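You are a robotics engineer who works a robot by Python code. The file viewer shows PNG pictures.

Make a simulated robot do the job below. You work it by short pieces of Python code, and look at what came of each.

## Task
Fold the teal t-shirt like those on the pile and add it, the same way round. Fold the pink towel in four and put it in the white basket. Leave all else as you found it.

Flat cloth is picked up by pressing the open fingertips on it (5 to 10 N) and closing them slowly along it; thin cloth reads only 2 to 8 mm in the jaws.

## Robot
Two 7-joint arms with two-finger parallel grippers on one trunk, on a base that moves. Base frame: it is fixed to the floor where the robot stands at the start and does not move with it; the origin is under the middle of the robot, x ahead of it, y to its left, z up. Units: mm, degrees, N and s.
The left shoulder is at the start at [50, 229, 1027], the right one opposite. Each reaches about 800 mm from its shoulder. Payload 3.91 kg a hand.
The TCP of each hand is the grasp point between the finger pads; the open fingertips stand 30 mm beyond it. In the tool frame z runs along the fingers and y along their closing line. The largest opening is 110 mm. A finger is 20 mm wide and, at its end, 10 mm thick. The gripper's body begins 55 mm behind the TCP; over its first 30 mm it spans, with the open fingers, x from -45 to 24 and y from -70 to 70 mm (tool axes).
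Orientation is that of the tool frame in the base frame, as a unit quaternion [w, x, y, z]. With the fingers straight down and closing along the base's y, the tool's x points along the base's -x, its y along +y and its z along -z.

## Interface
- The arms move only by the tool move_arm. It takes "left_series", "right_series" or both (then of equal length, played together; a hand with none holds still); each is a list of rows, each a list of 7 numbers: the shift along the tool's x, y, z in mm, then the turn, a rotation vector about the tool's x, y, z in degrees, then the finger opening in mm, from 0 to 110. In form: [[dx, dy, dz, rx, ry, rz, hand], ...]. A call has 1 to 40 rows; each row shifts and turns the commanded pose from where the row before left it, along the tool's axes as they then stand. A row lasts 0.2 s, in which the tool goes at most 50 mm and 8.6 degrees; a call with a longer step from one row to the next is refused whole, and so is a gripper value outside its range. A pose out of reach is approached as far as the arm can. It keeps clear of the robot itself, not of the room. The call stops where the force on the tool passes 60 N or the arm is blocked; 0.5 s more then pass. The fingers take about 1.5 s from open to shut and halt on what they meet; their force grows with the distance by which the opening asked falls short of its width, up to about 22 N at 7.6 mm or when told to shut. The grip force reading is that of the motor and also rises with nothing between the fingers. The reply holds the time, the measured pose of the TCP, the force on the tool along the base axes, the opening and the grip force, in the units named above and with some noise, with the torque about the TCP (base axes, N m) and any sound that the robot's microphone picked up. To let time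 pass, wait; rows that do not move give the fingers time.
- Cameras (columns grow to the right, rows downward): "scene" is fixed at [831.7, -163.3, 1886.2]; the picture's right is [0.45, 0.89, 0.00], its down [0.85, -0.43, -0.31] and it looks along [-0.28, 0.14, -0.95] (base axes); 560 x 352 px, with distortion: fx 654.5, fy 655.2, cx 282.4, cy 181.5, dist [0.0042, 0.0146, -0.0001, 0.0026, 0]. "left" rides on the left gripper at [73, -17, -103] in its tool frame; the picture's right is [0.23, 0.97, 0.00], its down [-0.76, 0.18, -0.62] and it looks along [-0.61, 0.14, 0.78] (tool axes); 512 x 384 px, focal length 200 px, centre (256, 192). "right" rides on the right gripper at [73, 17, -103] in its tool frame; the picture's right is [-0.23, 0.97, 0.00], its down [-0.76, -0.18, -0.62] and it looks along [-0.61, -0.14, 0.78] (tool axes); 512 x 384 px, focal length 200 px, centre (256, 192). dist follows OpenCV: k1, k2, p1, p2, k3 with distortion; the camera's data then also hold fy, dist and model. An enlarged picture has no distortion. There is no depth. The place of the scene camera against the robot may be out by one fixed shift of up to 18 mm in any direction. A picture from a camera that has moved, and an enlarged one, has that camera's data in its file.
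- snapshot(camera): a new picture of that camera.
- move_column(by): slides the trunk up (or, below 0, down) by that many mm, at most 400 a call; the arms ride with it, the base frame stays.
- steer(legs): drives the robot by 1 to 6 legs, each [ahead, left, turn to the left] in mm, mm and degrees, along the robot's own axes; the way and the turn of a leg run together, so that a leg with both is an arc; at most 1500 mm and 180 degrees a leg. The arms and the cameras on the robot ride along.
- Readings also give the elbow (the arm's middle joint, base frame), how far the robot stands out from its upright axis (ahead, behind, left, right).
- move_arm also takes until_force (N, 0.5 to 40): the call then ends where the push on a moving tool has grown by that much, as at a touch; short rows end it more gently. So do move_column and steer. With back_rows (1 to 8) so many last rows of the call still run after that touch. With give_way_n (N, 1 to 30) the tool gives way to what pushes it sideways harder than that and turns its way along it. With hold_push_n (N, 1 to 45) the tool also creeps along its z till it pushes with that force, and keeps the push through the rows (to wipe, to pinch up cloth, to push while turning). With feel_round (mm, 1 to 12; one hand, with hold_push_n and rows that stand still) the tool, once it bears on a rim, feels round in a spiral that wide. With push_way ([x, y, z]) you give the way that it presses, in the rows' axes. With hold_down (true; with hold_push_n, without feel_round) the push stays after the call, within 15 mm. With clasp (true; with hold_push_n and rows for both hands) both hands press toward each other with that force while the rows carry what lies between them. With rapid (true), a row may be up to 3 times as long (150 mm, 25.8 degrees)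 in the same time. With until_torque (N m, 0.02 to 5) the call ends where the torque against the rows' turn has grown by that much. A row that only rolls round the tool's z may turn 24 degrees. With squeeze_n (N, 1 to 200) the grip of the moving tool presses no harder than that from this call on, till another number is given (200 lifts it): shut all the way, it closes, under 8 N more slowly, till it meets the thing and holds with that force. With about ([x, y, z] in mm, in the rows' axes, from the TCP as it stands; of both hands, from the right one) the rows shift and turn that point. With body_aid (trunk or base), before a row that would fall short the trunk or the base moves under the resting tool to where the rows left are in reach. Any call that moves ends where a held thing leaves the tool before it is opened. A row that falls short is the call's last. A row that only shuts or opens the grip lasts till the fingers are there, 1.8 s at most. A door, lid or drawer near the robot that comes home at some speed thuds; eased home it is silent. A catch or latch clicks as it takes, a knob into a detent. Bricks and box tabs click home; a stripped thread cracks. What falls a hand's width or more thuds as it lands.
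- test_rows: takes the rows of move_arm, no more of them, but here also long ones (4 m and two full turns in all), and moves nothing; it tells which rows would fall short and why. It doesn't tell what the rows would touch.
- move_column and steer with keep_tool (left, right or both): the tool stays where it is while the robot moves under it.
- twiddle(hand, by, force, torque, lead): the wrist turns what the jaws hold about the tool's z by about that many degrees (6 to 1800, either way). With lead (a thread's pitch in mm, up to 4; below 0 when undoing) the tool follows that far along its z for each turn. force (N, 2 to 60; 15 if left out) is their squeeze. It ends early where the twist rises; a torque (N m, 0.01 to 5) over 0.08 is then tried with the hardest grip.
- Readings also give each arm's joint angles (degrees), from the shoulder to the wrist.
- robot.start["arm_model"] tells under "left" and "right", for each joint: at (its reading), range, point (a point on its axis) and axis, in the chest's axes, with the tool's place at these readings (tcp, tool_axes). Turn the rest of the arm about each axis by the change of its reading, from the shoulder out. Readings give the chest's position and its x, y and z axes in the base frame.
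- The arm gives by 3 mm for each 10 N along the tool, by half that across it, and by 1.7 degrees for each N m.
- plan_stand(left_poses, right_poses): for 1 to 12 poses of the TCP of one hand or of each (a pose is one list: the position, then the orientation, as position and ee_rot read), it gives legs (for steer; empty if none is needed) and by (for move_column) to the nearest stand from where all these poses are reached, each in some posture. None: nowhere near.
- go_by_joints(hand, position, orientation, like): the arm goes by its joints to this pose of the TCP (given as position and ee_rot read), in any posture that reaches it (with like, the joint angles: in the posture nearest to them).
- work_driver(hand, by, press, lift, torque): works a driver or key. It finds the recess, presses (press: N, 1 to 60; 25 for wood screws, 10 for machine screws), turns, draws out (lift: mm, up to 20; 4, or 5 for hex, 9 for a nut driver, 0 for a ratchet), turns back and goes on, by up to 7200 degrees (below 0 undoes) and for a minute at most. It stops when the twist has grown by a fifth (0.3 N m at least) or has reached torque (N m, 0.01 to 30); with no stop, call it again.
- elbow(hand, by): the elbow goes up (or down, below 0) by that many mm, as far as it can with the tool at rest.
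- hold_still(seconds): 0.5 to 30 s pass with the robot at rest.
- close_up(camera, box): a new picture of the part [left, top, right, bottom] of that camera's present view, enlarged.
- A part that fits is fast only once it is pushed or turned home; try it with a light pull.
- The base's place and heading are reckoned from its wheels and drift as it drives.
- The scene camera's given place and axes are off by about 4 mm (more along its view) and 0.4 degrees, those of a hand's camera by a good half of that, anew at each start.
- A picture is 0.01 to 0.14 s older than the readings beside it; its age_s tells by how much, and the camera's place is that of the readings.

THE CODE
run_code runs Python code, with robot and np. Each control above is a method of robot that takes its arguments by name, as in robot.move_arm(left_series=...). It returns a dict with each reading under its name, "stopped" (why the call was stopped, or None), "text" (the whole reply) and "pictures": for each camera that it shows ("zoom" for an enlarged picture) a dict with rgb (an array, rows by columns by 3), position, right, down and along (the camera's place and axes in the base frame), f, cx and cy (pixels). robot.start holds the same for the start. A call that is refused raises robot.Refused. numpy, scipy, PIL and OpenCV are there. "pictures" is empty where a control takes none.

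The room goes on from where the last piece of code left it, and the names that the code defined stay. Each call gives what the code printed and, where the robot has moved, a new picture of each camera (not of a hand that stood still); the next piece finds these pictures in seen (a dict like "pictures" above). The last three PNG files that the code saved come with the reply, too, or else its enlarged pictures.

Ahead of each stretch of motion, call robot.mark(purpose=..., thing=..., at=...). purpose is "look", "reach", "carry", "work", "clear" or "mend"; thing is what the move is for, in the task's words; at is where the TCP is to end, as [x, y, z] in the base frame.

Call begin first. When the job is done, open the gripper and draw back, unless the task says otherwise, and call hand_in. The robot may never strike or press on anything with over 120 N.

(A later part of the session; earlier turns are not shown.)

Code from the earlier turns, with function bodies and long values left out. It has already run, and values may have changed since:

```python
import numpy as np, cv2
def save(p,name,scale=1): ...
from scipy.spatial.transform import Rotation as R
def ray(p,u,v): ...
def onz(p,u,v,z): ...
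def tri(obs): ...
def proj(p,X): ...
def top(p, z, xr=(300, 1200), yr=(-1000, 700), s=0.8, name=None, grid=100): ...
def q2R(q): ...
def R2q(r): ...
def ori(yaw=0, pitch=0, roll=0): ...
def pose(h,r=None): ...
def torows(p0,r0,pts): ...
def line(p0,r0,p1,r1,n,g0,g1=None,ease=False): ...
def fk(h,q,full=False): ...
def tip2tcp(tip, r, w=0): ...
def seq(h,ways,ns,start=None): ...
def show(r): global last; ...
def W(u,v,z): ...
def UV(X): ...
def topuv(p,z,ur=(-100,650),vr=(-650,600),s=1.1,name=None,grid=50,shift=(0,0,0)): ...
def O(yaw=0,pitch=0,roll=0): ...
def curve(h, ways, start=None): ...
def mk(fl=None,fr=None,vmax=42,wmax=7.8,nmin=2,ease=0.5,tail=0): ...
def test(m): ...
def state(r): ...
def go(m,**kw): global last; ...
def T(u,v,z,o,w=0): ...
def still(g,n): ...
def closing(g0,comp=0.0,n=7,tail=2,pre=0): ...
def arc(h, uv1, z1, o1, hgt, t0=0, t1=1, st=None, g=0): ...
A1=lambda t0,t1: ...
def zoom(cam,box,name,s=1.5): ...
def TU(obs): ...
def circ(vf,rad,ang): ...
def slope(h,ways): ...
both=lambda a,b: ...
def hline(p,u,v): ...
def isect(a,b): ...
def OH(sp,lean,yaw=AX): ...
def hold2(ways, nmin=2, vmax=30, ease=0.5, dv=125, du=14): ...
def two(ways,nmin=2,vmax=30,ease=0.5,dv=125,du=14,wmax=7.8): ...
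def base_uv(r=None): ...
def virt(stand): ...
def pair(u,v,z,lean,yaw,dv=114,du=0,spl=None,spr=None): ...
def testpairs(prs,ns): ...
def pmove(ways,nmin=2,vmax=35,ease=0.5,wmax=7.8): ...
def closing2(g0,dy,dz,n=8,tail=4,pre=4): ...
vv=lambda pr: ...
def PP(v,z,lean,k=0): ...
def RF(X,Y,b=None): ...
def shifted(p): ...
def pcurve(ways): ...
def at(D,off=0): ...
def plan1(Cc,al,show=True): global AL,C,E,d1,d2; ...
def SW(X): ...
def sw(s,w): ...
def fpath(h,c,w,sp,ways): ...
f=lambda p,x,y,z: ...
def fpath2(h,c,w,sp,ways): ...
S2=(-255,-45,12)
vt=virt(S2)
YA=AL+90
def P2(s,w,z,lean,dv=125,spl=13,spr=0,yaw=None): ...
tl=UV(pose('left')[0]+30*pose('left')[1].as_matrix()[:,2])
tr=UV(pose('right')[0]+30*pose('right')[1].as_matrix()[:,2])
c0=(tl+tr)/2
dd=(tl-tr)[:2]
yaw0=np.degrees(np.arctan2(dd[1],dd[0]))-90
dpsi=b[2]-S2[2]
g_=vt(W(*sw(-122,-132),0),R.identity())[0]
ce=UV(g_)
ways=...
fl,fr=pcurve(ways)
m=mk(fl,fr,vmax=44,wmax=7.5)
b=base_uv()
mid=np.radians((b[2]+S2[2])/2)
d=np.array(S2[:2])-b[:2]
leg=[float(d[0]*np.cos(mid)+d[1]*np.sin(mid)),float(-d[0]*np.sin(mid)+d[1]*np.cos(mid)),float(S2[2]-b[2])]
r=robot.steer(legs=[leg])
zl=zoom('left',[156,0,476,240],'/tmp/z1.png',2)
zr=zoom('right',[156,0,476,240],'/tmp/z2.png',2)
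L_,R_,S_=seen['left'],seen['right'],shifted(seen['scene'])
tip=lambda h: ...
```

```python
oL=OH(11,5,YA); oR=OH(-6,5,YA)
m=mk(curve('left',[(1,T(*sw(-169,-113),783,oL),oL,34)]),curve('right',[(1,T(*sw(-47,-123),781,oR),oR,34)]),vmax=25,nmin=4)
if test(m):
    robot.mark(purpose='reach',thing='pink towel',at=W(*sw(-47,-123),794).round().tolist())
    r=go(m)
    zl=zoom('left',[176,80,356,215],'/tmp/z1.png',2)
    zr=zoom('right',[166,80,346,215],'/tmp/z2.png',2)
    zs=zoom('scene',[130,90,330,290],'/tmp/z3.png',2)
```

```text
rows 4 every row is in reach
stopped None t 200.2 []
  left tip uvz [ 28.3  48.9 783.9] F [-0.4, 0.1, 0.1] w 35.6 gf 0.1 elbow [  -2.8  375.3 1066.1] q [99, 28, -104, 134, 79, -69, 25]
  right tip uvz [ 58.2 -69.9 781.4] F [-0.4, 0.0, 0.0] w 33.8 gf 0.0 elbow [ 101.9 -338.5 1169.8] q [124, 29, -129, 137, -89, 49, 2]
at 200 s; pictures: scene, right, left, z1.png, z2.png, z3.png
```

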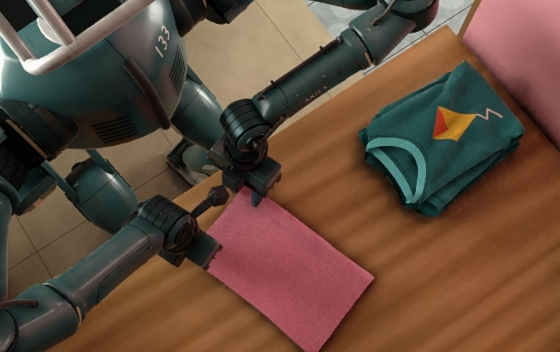

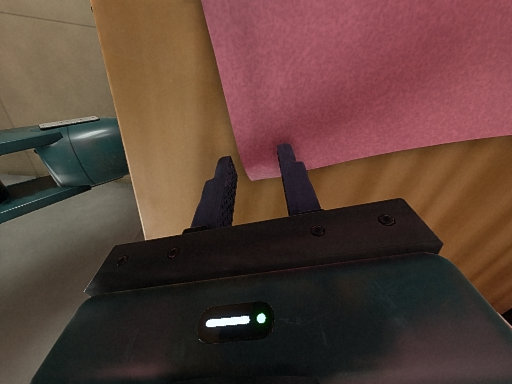

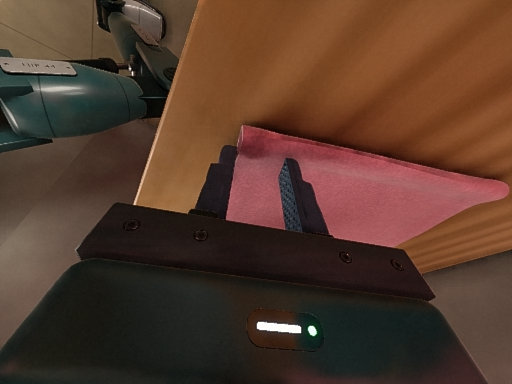

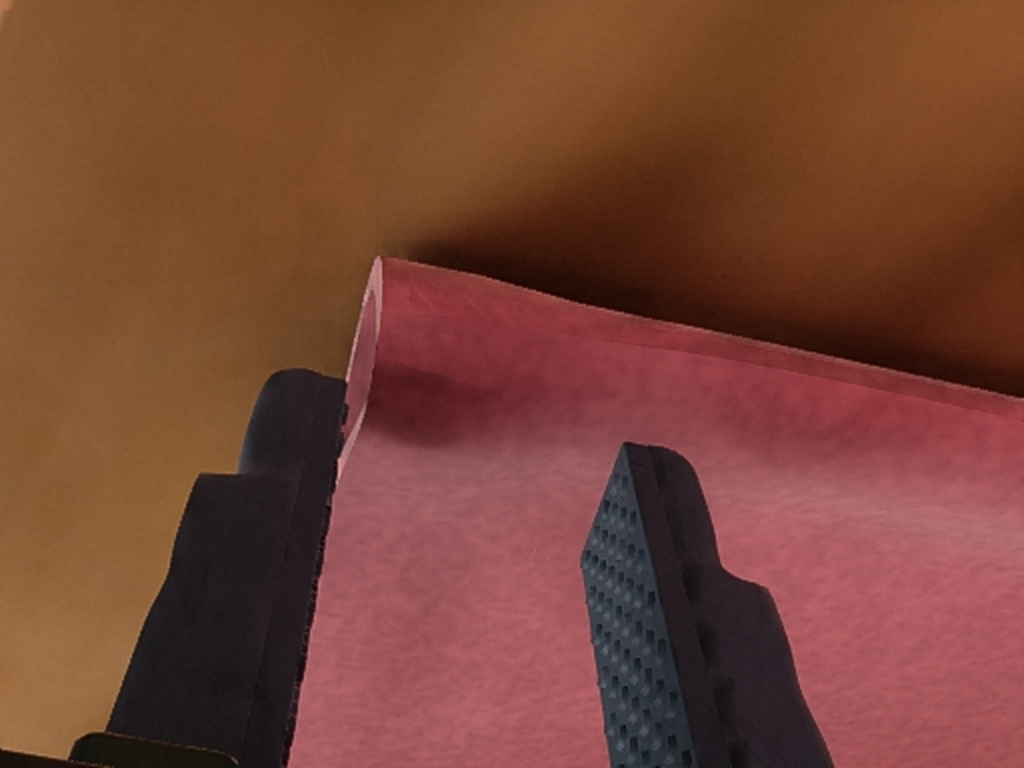

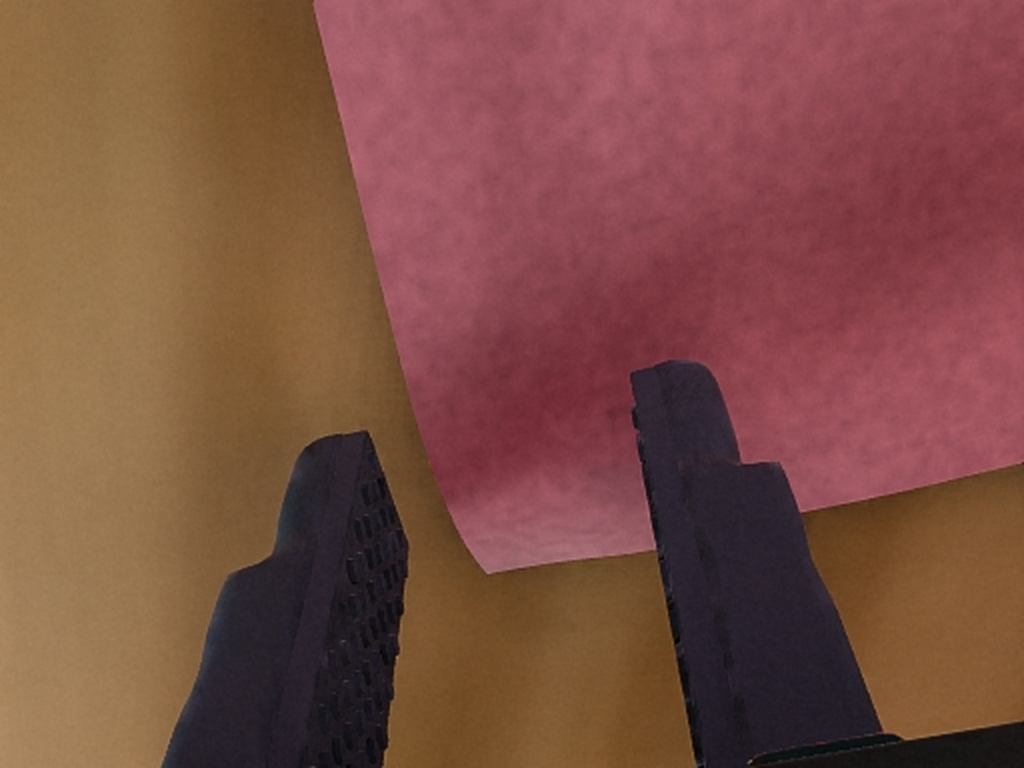

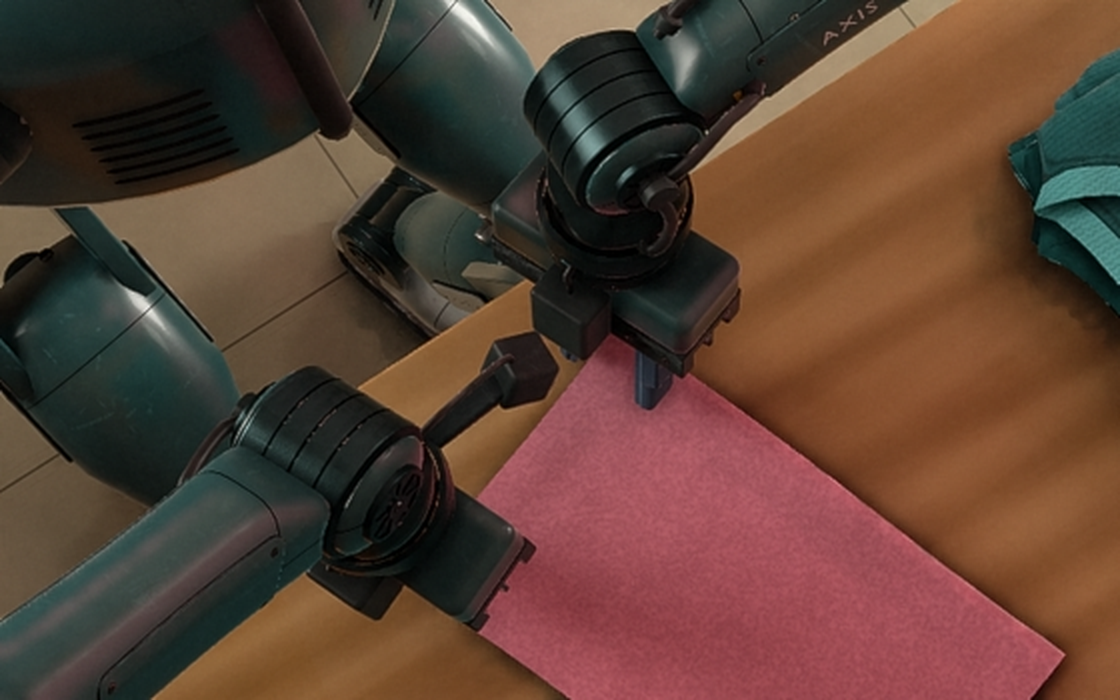

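```python
print('tips',SW(tip('left')),SW(tip('right')))
zl1,zr1=zl,zr
for z in (760,764,770):
    print(z,'L near edge',[f(zl,x/2,y/2,z) for x,y in [(379,257),(362,300),(347,370),(338,480),(295,740)]],'fold line',[f(zl,x/2,y/2,z) for x,y in [(500,280),(700,327),(1020,398)]])
    print(z,'R near edge',[f(zr,x/2,y/2,z) for x,y in [(315,5),(365,220),(410,400),(445,500),(488,573)]],'open edge',[f(zr,x/2,y/2,z) for x,y in [(650,551),(1020,465)]])
print('fold corner tri',(lambda t:(SW(t[0]),t))(TU([(seen['left'],241.5,125),(L_,255.5,106.5)])))
```

```text
tips [-168.9 -112.5] [ -46.9 -122.9]
760 L near edge [[-180.3, -124.9], [-173.2, -126.0], [-160.9, -126.3], [-138.9, -124.4], [-63.5, -122.7]] fold line [[-180.1, -107.8], [-178.4, -77.2], [-175.9, -22.3]]
760 R near edge [[-102.3, -134.2], [-76.5, -135.8], [-50.5, -136.9], [-33.5, -136.0], [-19.3, -132.7]] open edge [[-16.4, -106.5], [-16.2, -47.0]]
764 L near edge [[-182.7, -125.3], [-175.9, -126.5], [-163.9, -126.7], [-142.5, -124.9], [-69.3, -123.1]] fold line [[-182.6, -108.7], [-180.9, -79.0], [-178.5, -25.6]]
764 R near edge [[-102.3, -133.7], [-77.2, -135.3], [-51.8, -136.4], [-35.4, -135.6], [-21.5, -132.4]] open edge [[-18.6, -106.8], [-18.4, -48.8]]
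770 L near edge [[-186.4, -125.9], [-179.8, -127.0], [-168.4, -127.3], [-147.9, -125.5], [-78.0, -123.8]] fold line [[-186.2, -110.0], [-184.6, -81.6], [-182.4, -30.8]]
770 R near edge [[-102.5, -133.1], [-78.3, -134.6], [-53.9, -135.7], [-38.0, -134.9], [-24.7, -131.8]] open edge [[-21.9, -107.2], [-21.7, -51.4]]
fold corner tri (array([-187.3, -126.8]), (array([  8.8,  61.6, 771.8]), [0.3, 0.3]))
at 200 s; pictures: none, as the robot has not moved
```

```python
m=mk(curve('left',[(1,T(*sw(-169.5,-113.2),769,oL),oL,34)]),curve('right',[(1,T(*sw(-47,-123.3),767.5,oR),oR,34)]),vmax=25,nmin=2)
r=go(m)
robot.mark(purpose='work',thing='pink towel',at=W(*sw(-47,-111),793).round().tolist())
rows=closing2(34,12,1.5,n=8,tail=4,pre=5)
r=go(dict(left_series=rows,right_series=rows),hold_push_n=5.5,squeeze_n=20)
print('tips',SW(tip('left')),SW(tip('right')))
zl=zoom('left',[176,80,356,215],'/tmp/z1.png',2)
zr=zoom('right',[166,80,346,215],'/tmp/z2.png',2)
```

```text
stopped None t 201.2 []
  left tip uvz [ 28.2  49.1 772.3] F [-0.3, -0.3, 0.4] w 32.8 gf 0.1 elbow [-1.0000e+00  3.7510e+02  1.0589e+03] q [98, 28, -106, 134, 77, -68, 26]
  right tip uvz [ 58.1 -69.6 769.7] F [-0.3, 0.0, 0.4] w 33.8 gf 0.1 elbow [ 109.9 -344.3 1150.1] q [119, 30, -128, 137, -94, 51, 3]
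stopped None t 204.8 []
  left tip uvz [ 39.3  50.8 769.8] F [-1.1, -2.1, 5.8] w 8.6 gf 9.7 elbow [  -2.5  377.2 1056.1] q [97, 28, -106, 132, 77, -68, 23]
  right tip uvz [ 68.  -64.8 767.8] F [-1.6, -0.5, 6.0] w 11.2 gf 22.1 elbow [ 112.2 -341.6 1145.9] q [118, 30, -128, 134, -93, 51, 1]
tips [-167.1 -101.5] [ -48.5 -112. ]
at 205 s; pictures: scene, right, left, z1.png, z2.png
```

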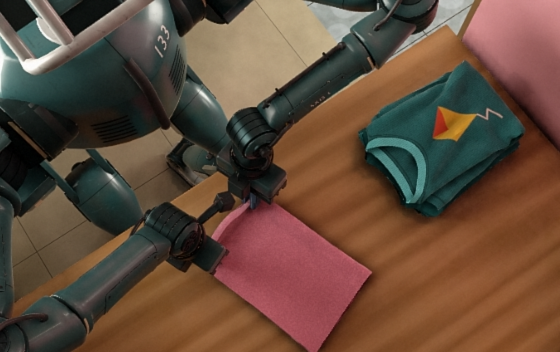

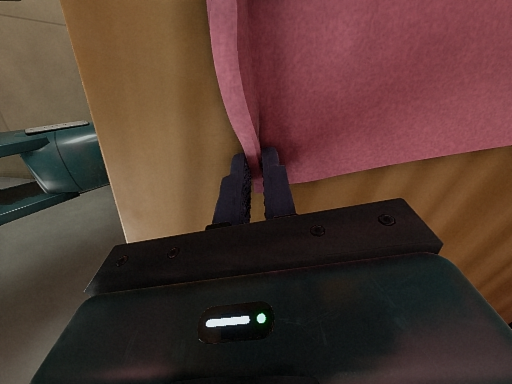

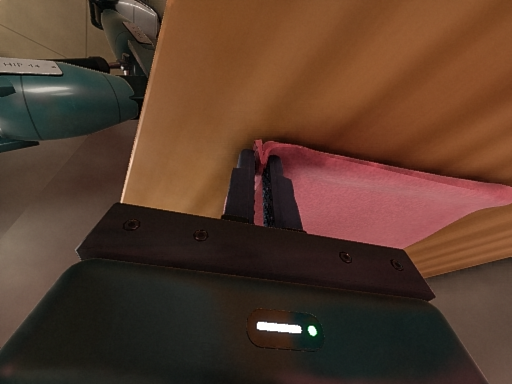

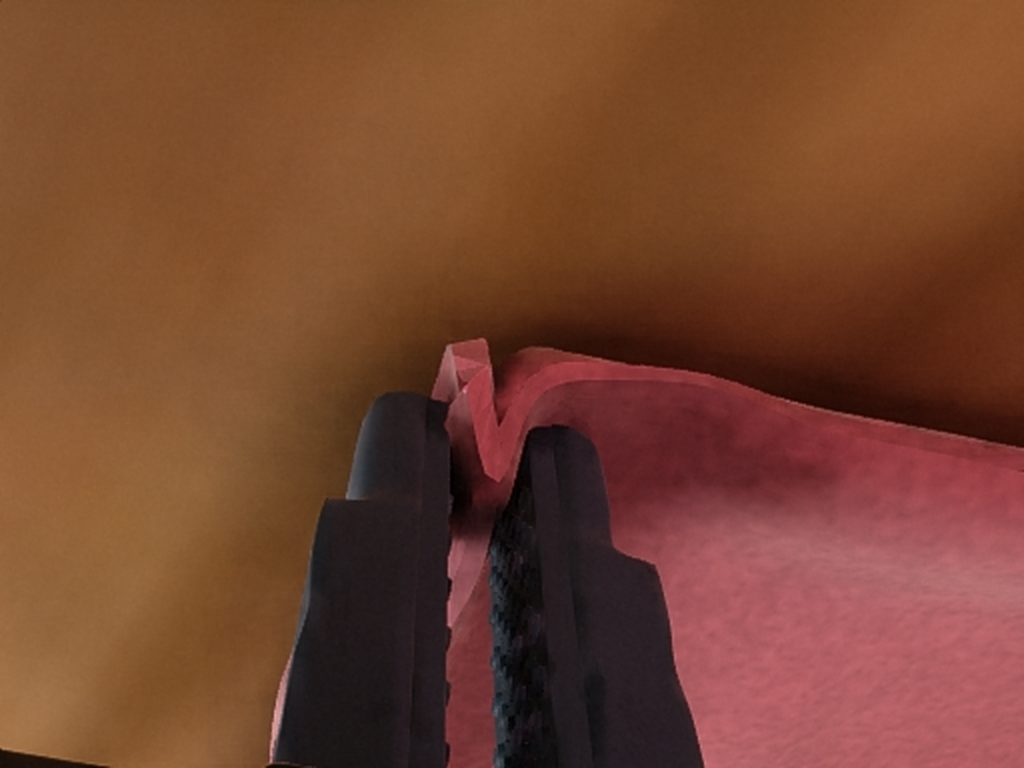

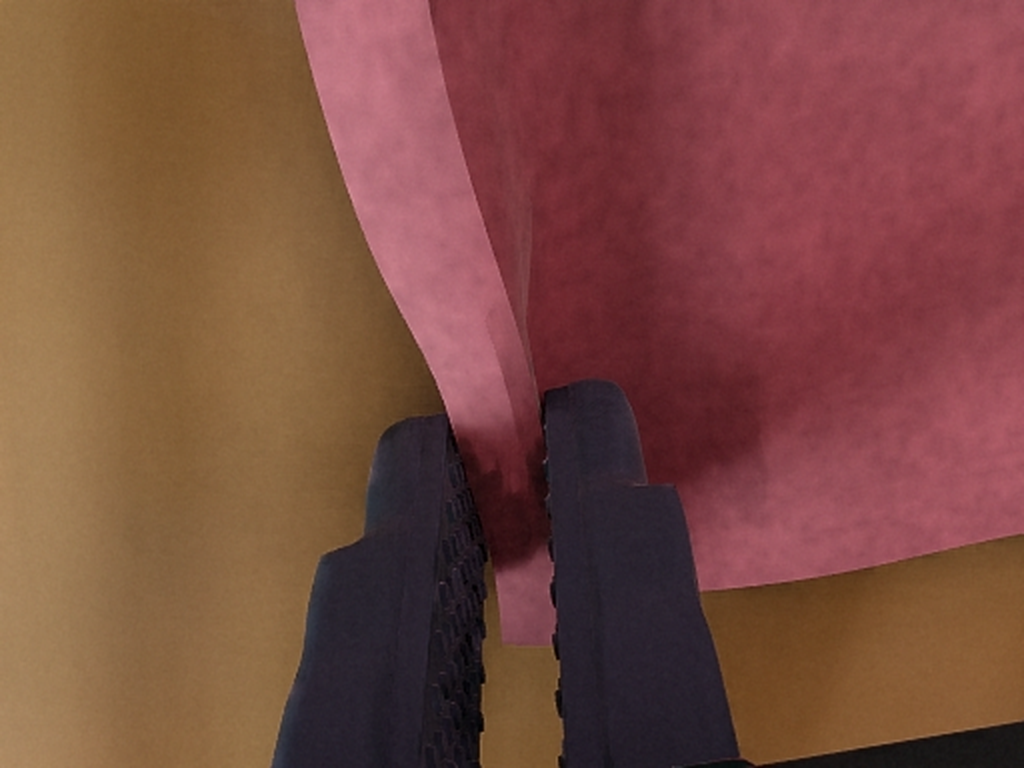

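```python
t0={h:SW(tip(h)) for h in ('left','right')}; SP={'left':11.5,'right':-6.5}; DS={'left':-1.5,'right':1.0}
def fp(h,ways):
    out=[]
    for t,dw,z,ln,g in ways:
        o=OH(SP[h],ln,YA); out.append((t,T(*sw(t0[h][0]+DS[h]+0.048*dw,t0[h][1]+dw),z+(1 if h=='left' else 0),o),o,g))
    return curve(h,out)
ways=[(0.1,14,789,5,0),(0.3,60,835,2,0),(0.5,106,871,-6,0),(0.72,146,833,-14,0),(1,190,794,-21,0)]
m=mk(fp('left',ways),fp('right',ways),vmax=22,nmin=16)
if test(m):
    robot.mark(purpose='work',thing='pink towel',at=W(*sw(-38,88),822).round().tolist())
    r=go(m)
    print('tips',SW(tip('left')),SW(tip('right')))
    zl=zoom('left',[136,60,376,240],'/tmp/z1.png',2)
    zr=zoom('right',[116,40,356,220],'/tmp/z2.png',2)
    zs=zoom('scene',[200,180,400,352],'/tmp/z3.png',2)
```

```text
rows 20 every row is in reach
stopped None t 209.3 []
  left tip uvz [221.  105.6 795.2] F [-0.1, -0.1, -0.2] w 7.9 gf 8.4 elbow [  26.9  331.4 1024. ] q [90, 18, -96, 66, 116, -87, -34]
  right tip uvz [251.1 -13.3 793.8] F [0.0, 0.5, -0.5] w 11.5 gf 22.3 elbow [ 146.3 -234.9 1071. ] q [100, 11, -117, 59, -51, 88, -57]
tips [-159.8   88.2] [-37.6  77.9]
at 209 s; pictures: scene, right, left, z1.png, z2.png, z3.png
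```

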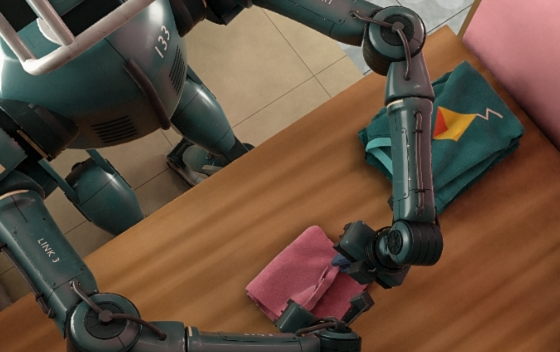

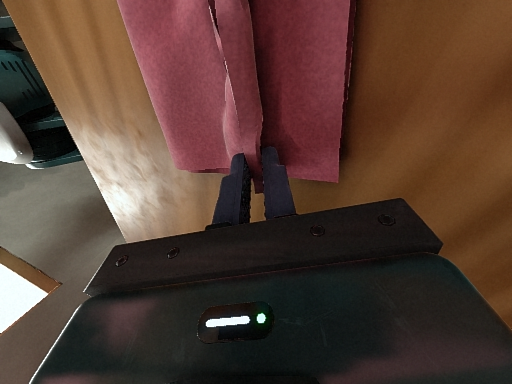

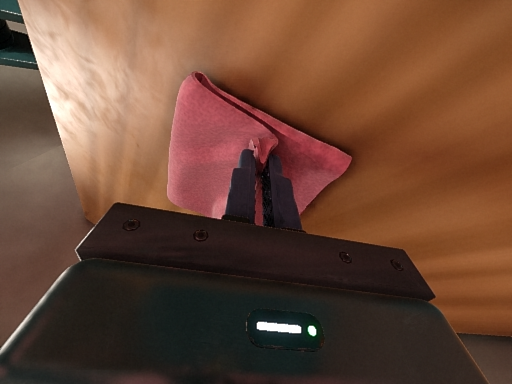

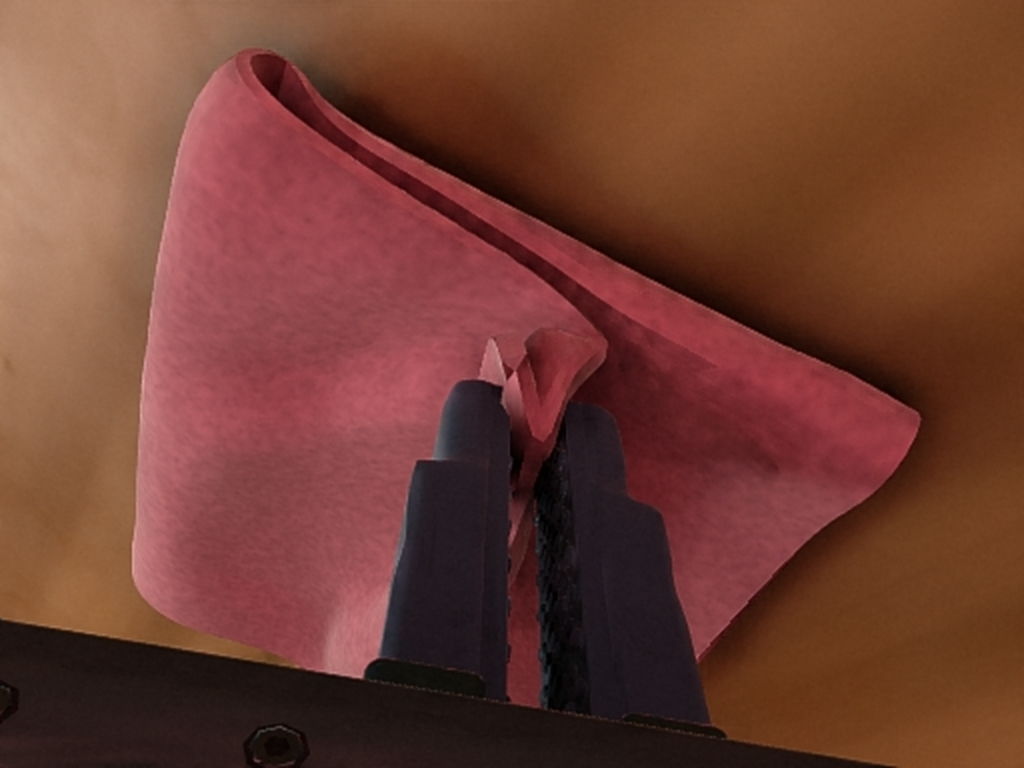

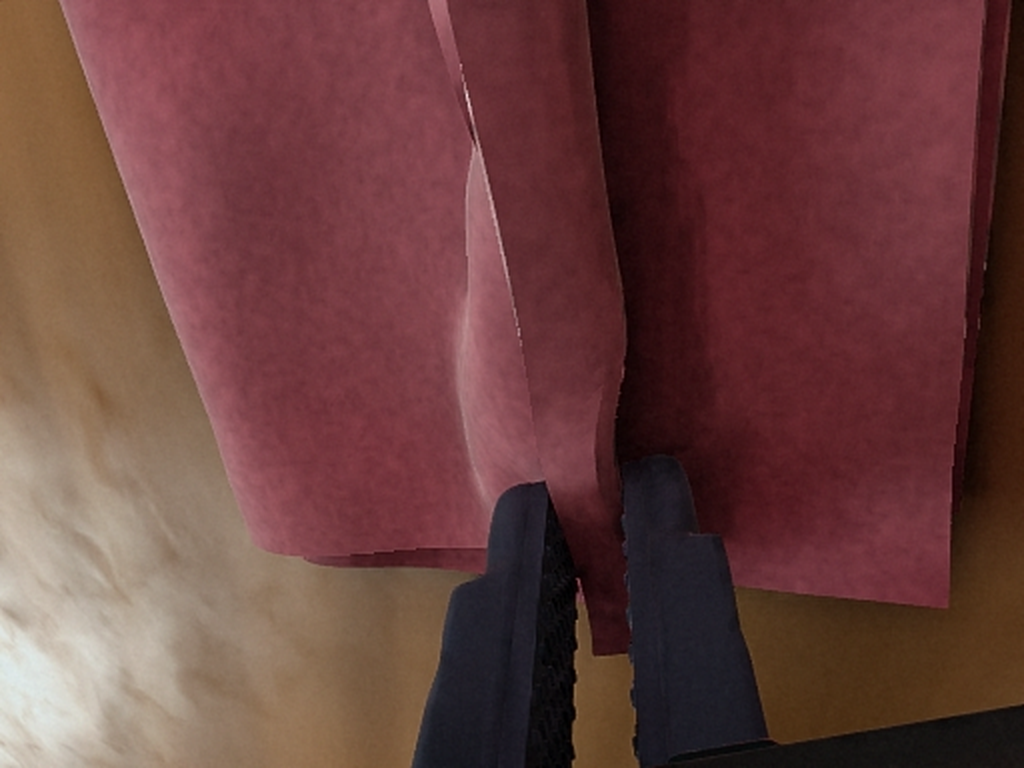

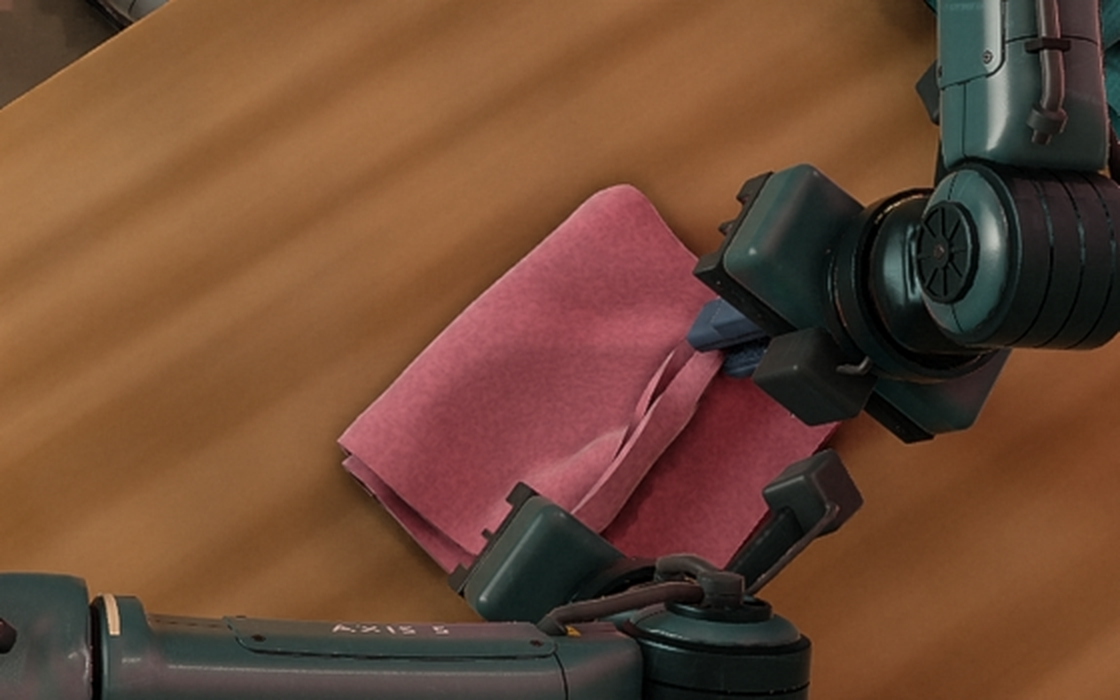

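```python
zs2=shifted(zs)
for z in (764,770,776):
    print(z,'L fold corner',f(zl,238/2,55/2,z),'far corner',f(zl,920/2,418/2,z),'far edge',f(zl,800/2,548/2,z),f(zl,700/2,660/2,z),'lower side',f(zl,400/2,150/2,z),f(zl,800/2,350/2,z),'upper side',f(zl,400/2,195/2,z+8),f(zl,560/2,292/2,z+8))
    print(z,'R fold',f(zr,60/2,0,z),f(zr,180/2,340/2,z),f(zr,255/2,545/2,z),'far',f(zr,982/2,0,z),f(zr,1008/2,0,z),f(zr,948/2,607/2,z),f(zr,965/2,500/2,z))
    print(z,'S fold',[f(zs2,x/2,y/2,z) for x,y in [(338,442),(470,302),(600,190)]],'far',f(zs2,838/2,427/2,z),f(zs2,728/2,560/2,z))
```

```text
764 L fold corner [-185.7, 10.4] far corner [-175.4, 152.5] far edge [-136.6, 149.2] [-89.3, 146.0] lower side [-181.7, 45.4] [-177.8, 127.9] upper side [-177.9, 50.3] [-173.4, 84.2]
764 R fold [-138.5, -26.4] [-74.4, -36.7] [-19.6, -44.6] far [-97.0, 138.2] [-96.2, 141.4] [-0.4, 132.6] [-23.1, 135.8]
764 S fold [[-25.9, -15.9], [-106.5, -4.0], [-178.9, 14.6]] far [-150.0, 154.2] [-77.4, 145.9]
770 L fold corner [-188.7, 14.6] far corner [-178.7, 150.9] far edge [-141.5, 147.8] [-96.3, 144.7] lower side [-184.8, 48.2] [-181.1, 127.4] upper side [-181.3, 53.0] [-177.0, 85.5]
770 R fold [-136.9, -19.8] [-75.2, -29.7] [-22.5, -37.3] far [-96.9, 138.4] [-96.2, 141.5] [-4.0, 133.1] [-25.9, 136.1]
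770 S fold [[-25.3, -15.1], [-105.5, -3.2], [-177.5, 15.3]] far [-148.7, 154.1] [-76.5, 145.8]
776 L fold corner [-191.6, 18.9] far corner [-182.1, 149.3] far edge [-146.5, 146.3] [-103.2, 143.3] lower side [-187.9, 51.0] [-184.4, 126.8] upper side [-184.8, 55.8] [-180.7, 86.8]
776 R fold [-135.2, -13.2] [-76.0, -22.7] [-25.5, -30.0] far [-96.8, 138.6] [-96.1, 141.7] [-7.7, 133.5] [-28.7, 136.4]
776 S fold [[-24.8, -14.3], [-104.5, -2.5], [-176.0, 15.8]] far [-147.5, 154.0] [-75.7, 145.7]
at 209 s; pictures: none, as the robot has not moved
```

```python
za=zoom('right',[170,0,330,120],'/tmp/z1.png',2)
zb=zoom('right',[200,110,310,200],'/tmp/z2.png',2)
zc=zoom('scene',[240,240,350,330],'/tmp/z3.png',2.4)
```

```text
at 209 s; pictures: z1.png, z2.png, z3.png
```

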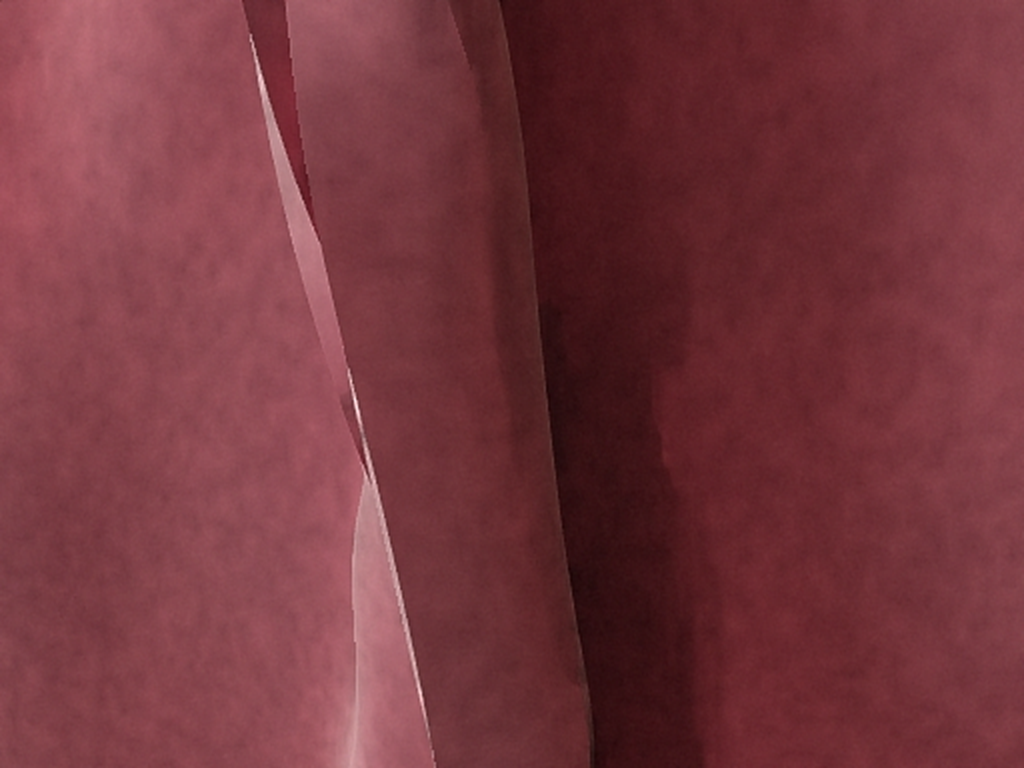

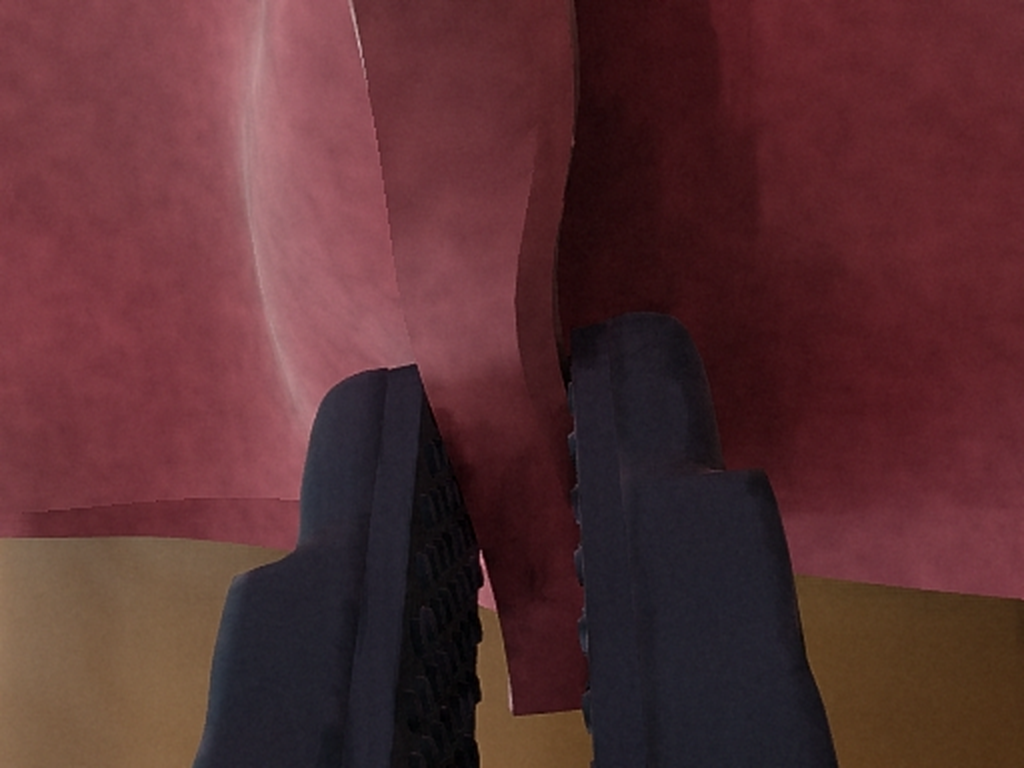

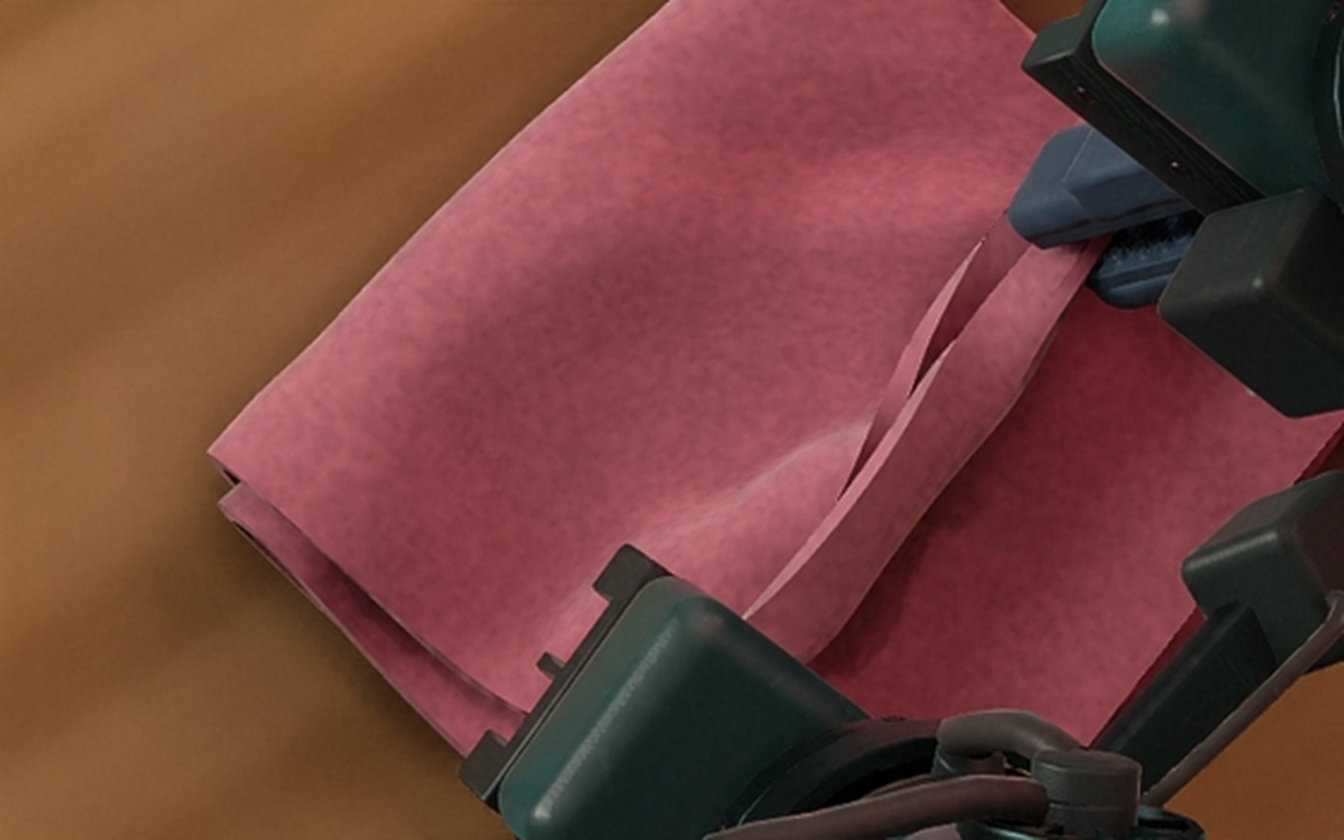

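```python
def fq(h,ways):
    out=[]
    for t,s,w,z,ln,g in ways:
        o=OH(SP[h],ln,YA); out.append((t,T(*sw(s,w),z,o),o,g))
    return curve(h,out)
m=mk(fq('left',[(1,-159.5,110,786,-23,0)]),fq('right',[(1,-36.5,114,784,-23,0)]),vmax=11,nmin=4)
if test(m):
    robot.mark(purpose='work',thing='pink towel',at=W(*sw(-36,125),812).round().tolist())
    r=go(m)
    print('tips',SW(tip('left')),SW(tip('right')))
    zl=zoom('left',[136,60,376,240],'/tmp/z1.png',2)
    zr=zoom('right',[116,40,356,220],'/tmp/z2.png',2)
    zs=zoom('scene',[200,180,400,352],'/tmp/z3.png',2)
```

```text
rows 5 every row is in reach
stopped None t 211.4 []
  left tip uvz [242.3 112.9 788.1] F [0.5, -0.5, 0.6] w 7.9 gf 8.9 elbow [  37.1  308.2 1015. ] q [88, 14, -95, 54, 116, -91, -41]
  right tip uvz [286.7  -3.9 784.7] F [-0.5, 0.9, -0.7] w 11.5 gf 22.0 elbow [ 140.9 -180.2 1038. ] q [94, 1, -117, 34, -51, 97, -67]
tips [-159.8  110.7] [-34.9 114.7]
at 211 s; pictures: scene, right, left, z1.png, z2.png, z3.png
```

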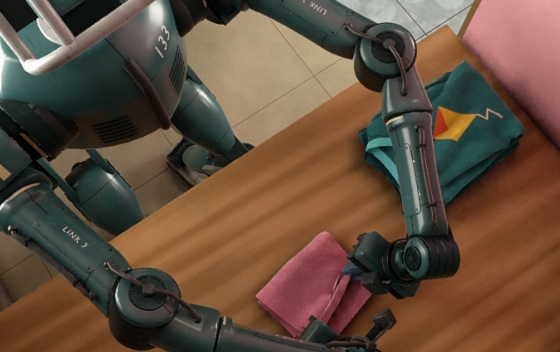

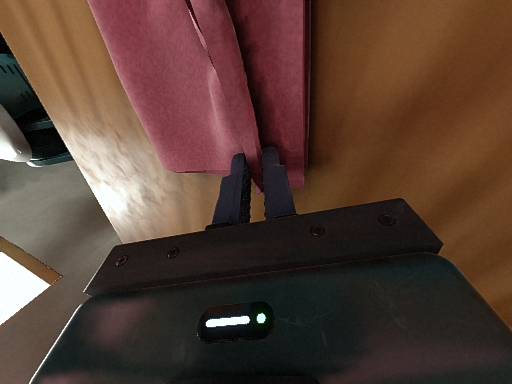

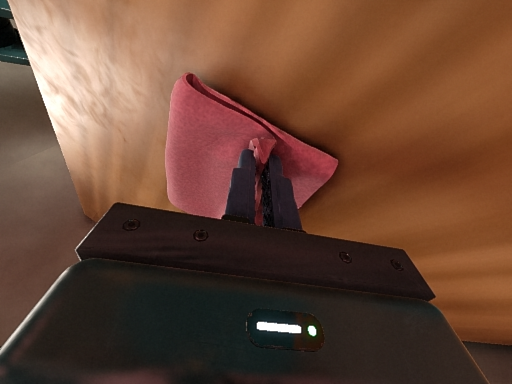

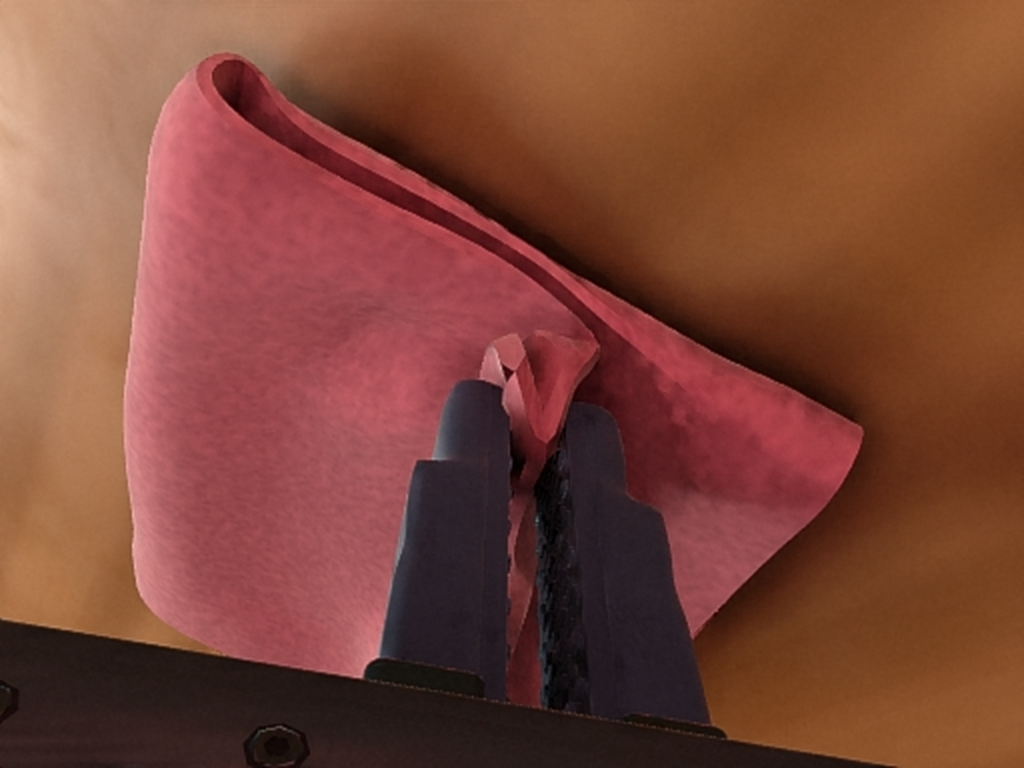

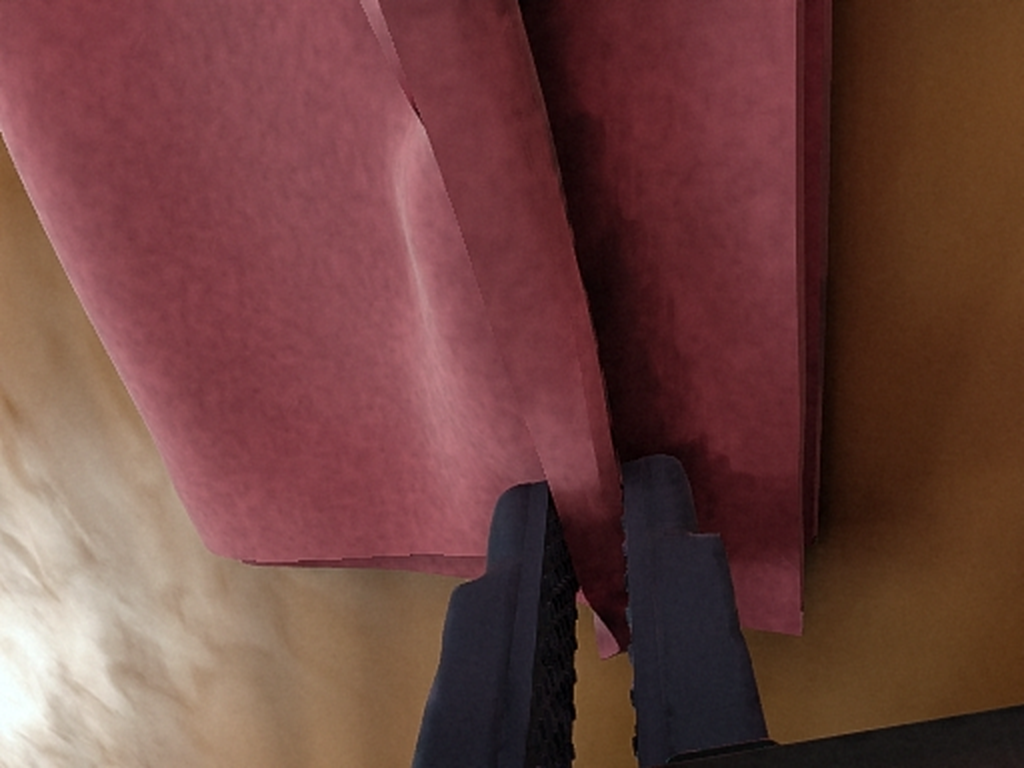

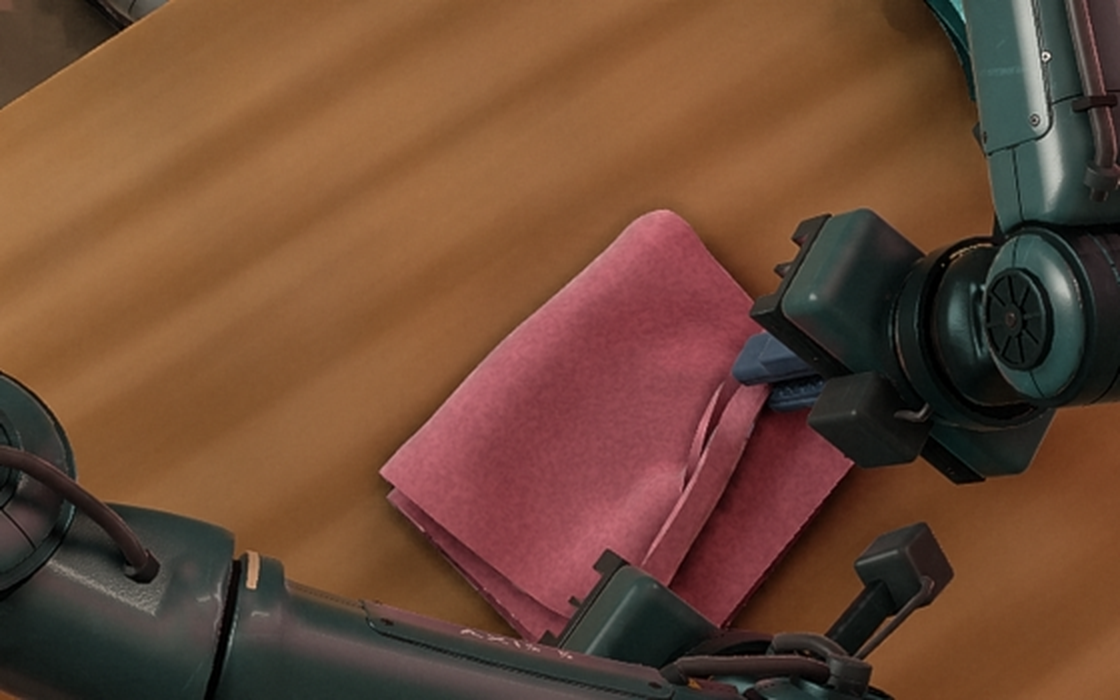

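```python
zs2=shifted(zs)
print('L fold corner',f(zl,200/2,62/2,774),'far corner',f(zl,862/2,428/2,770),'far edge',f(zl,780/2,548/2,766),f(zl,700/2,630/2,766),'rim foot',f(zl,598/2,345/2,780))
print('R far',f(zr,797/2,0,767),f(zr,832/2,0,762),f(zr,802/2,635/2,767),f(zr,818/2,540/2,762),'rim',f(zr,520/2,0,785),f(zr,590/2,300/2,785))
print('S fold',[f(zs2,x/2,y/2,772) for x,y in [(380,472),(510,335),(640,215)]],'far',f(zs2,852/2,465/2,766),f(zs2,722/2,625/2,766),'rim',[f(zs2,x/2,y/2,785) for x,y in [(768,395),(725,480),(672,580)]])
```

```text
L fold corner [-189.4, 34.8] far corner [-177.6, 163.8] far edge [-143.2, 165.0] [-111.0, 160.9] rim foot [-176.6, 118.5]
R far [-99.6, 152.7] [-98.7, 156.2] [1.3, 142.6] [-17.2, 146.4] rim [-107.6, 122.0] [-70.4, 122.3]
S fold [[-24.8, 6.8], [-103.0, 19.0], [-177.6, 35.7]] far [-139.4, 167.5] [-53.6, 158.0] rim [[-140.5, 122.8], [-100.9, 127.0], [-54.9, 131.2]]
at 211 s; pictures: none, as the robot has not moved
```

```python
m=mk(fq('left',[(0.35,-159,119,789,-21,24),(0.68,-158.5,135,797,-16,30),(1,-158,146,836,-9,32)]),
     fq('right',[(0.35,-35,122,786,-21,26),(0.68,-34.5,137,795,-15,30),(1,-34,146,834,-9,32)]),vmax=14,nmin=10)
if test(m):
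    robot.mark(purpose='clear',thing='pink towel',at=W(*sw(-34,150),864).round().tolist())
    r=go(m)
    print('tips',SW(tip('left')),SW(tip('right')))
    zl=zoom('left',[116,40,356,220],'/tmp/z1.png',2)
    zr=zoom('right',[96,10,336,190],'/tmp/z2.png',2)
    zs=zoom('scene',[220,200,400,352],'/tmp/z3.png',2)
```

```text
rows 10 every row is in reach
stopped None t 213.9 []
  left tip uvz [277.3 123.2 837.5] F [0.0, 0.0, -0.3] w 30.6 gf 0.0 elbow [  30.9  319.4 1054.1] q [96, 16, -96, 60, 111, -86, -39]
  right tip uvz [316.9   5.8 835.4] F [0.1, 0.4, -0.3] w 32.0 gf 0.0 elbow [ 141.1 -213.  1085. ] q [102, 7, -115, 47, -55, 87, -62]
tips [-158.1  147.1] [-34.2 146.4]
at 214 s; pictures: scene, right, left, z1.png, z2.png, z3.png
```

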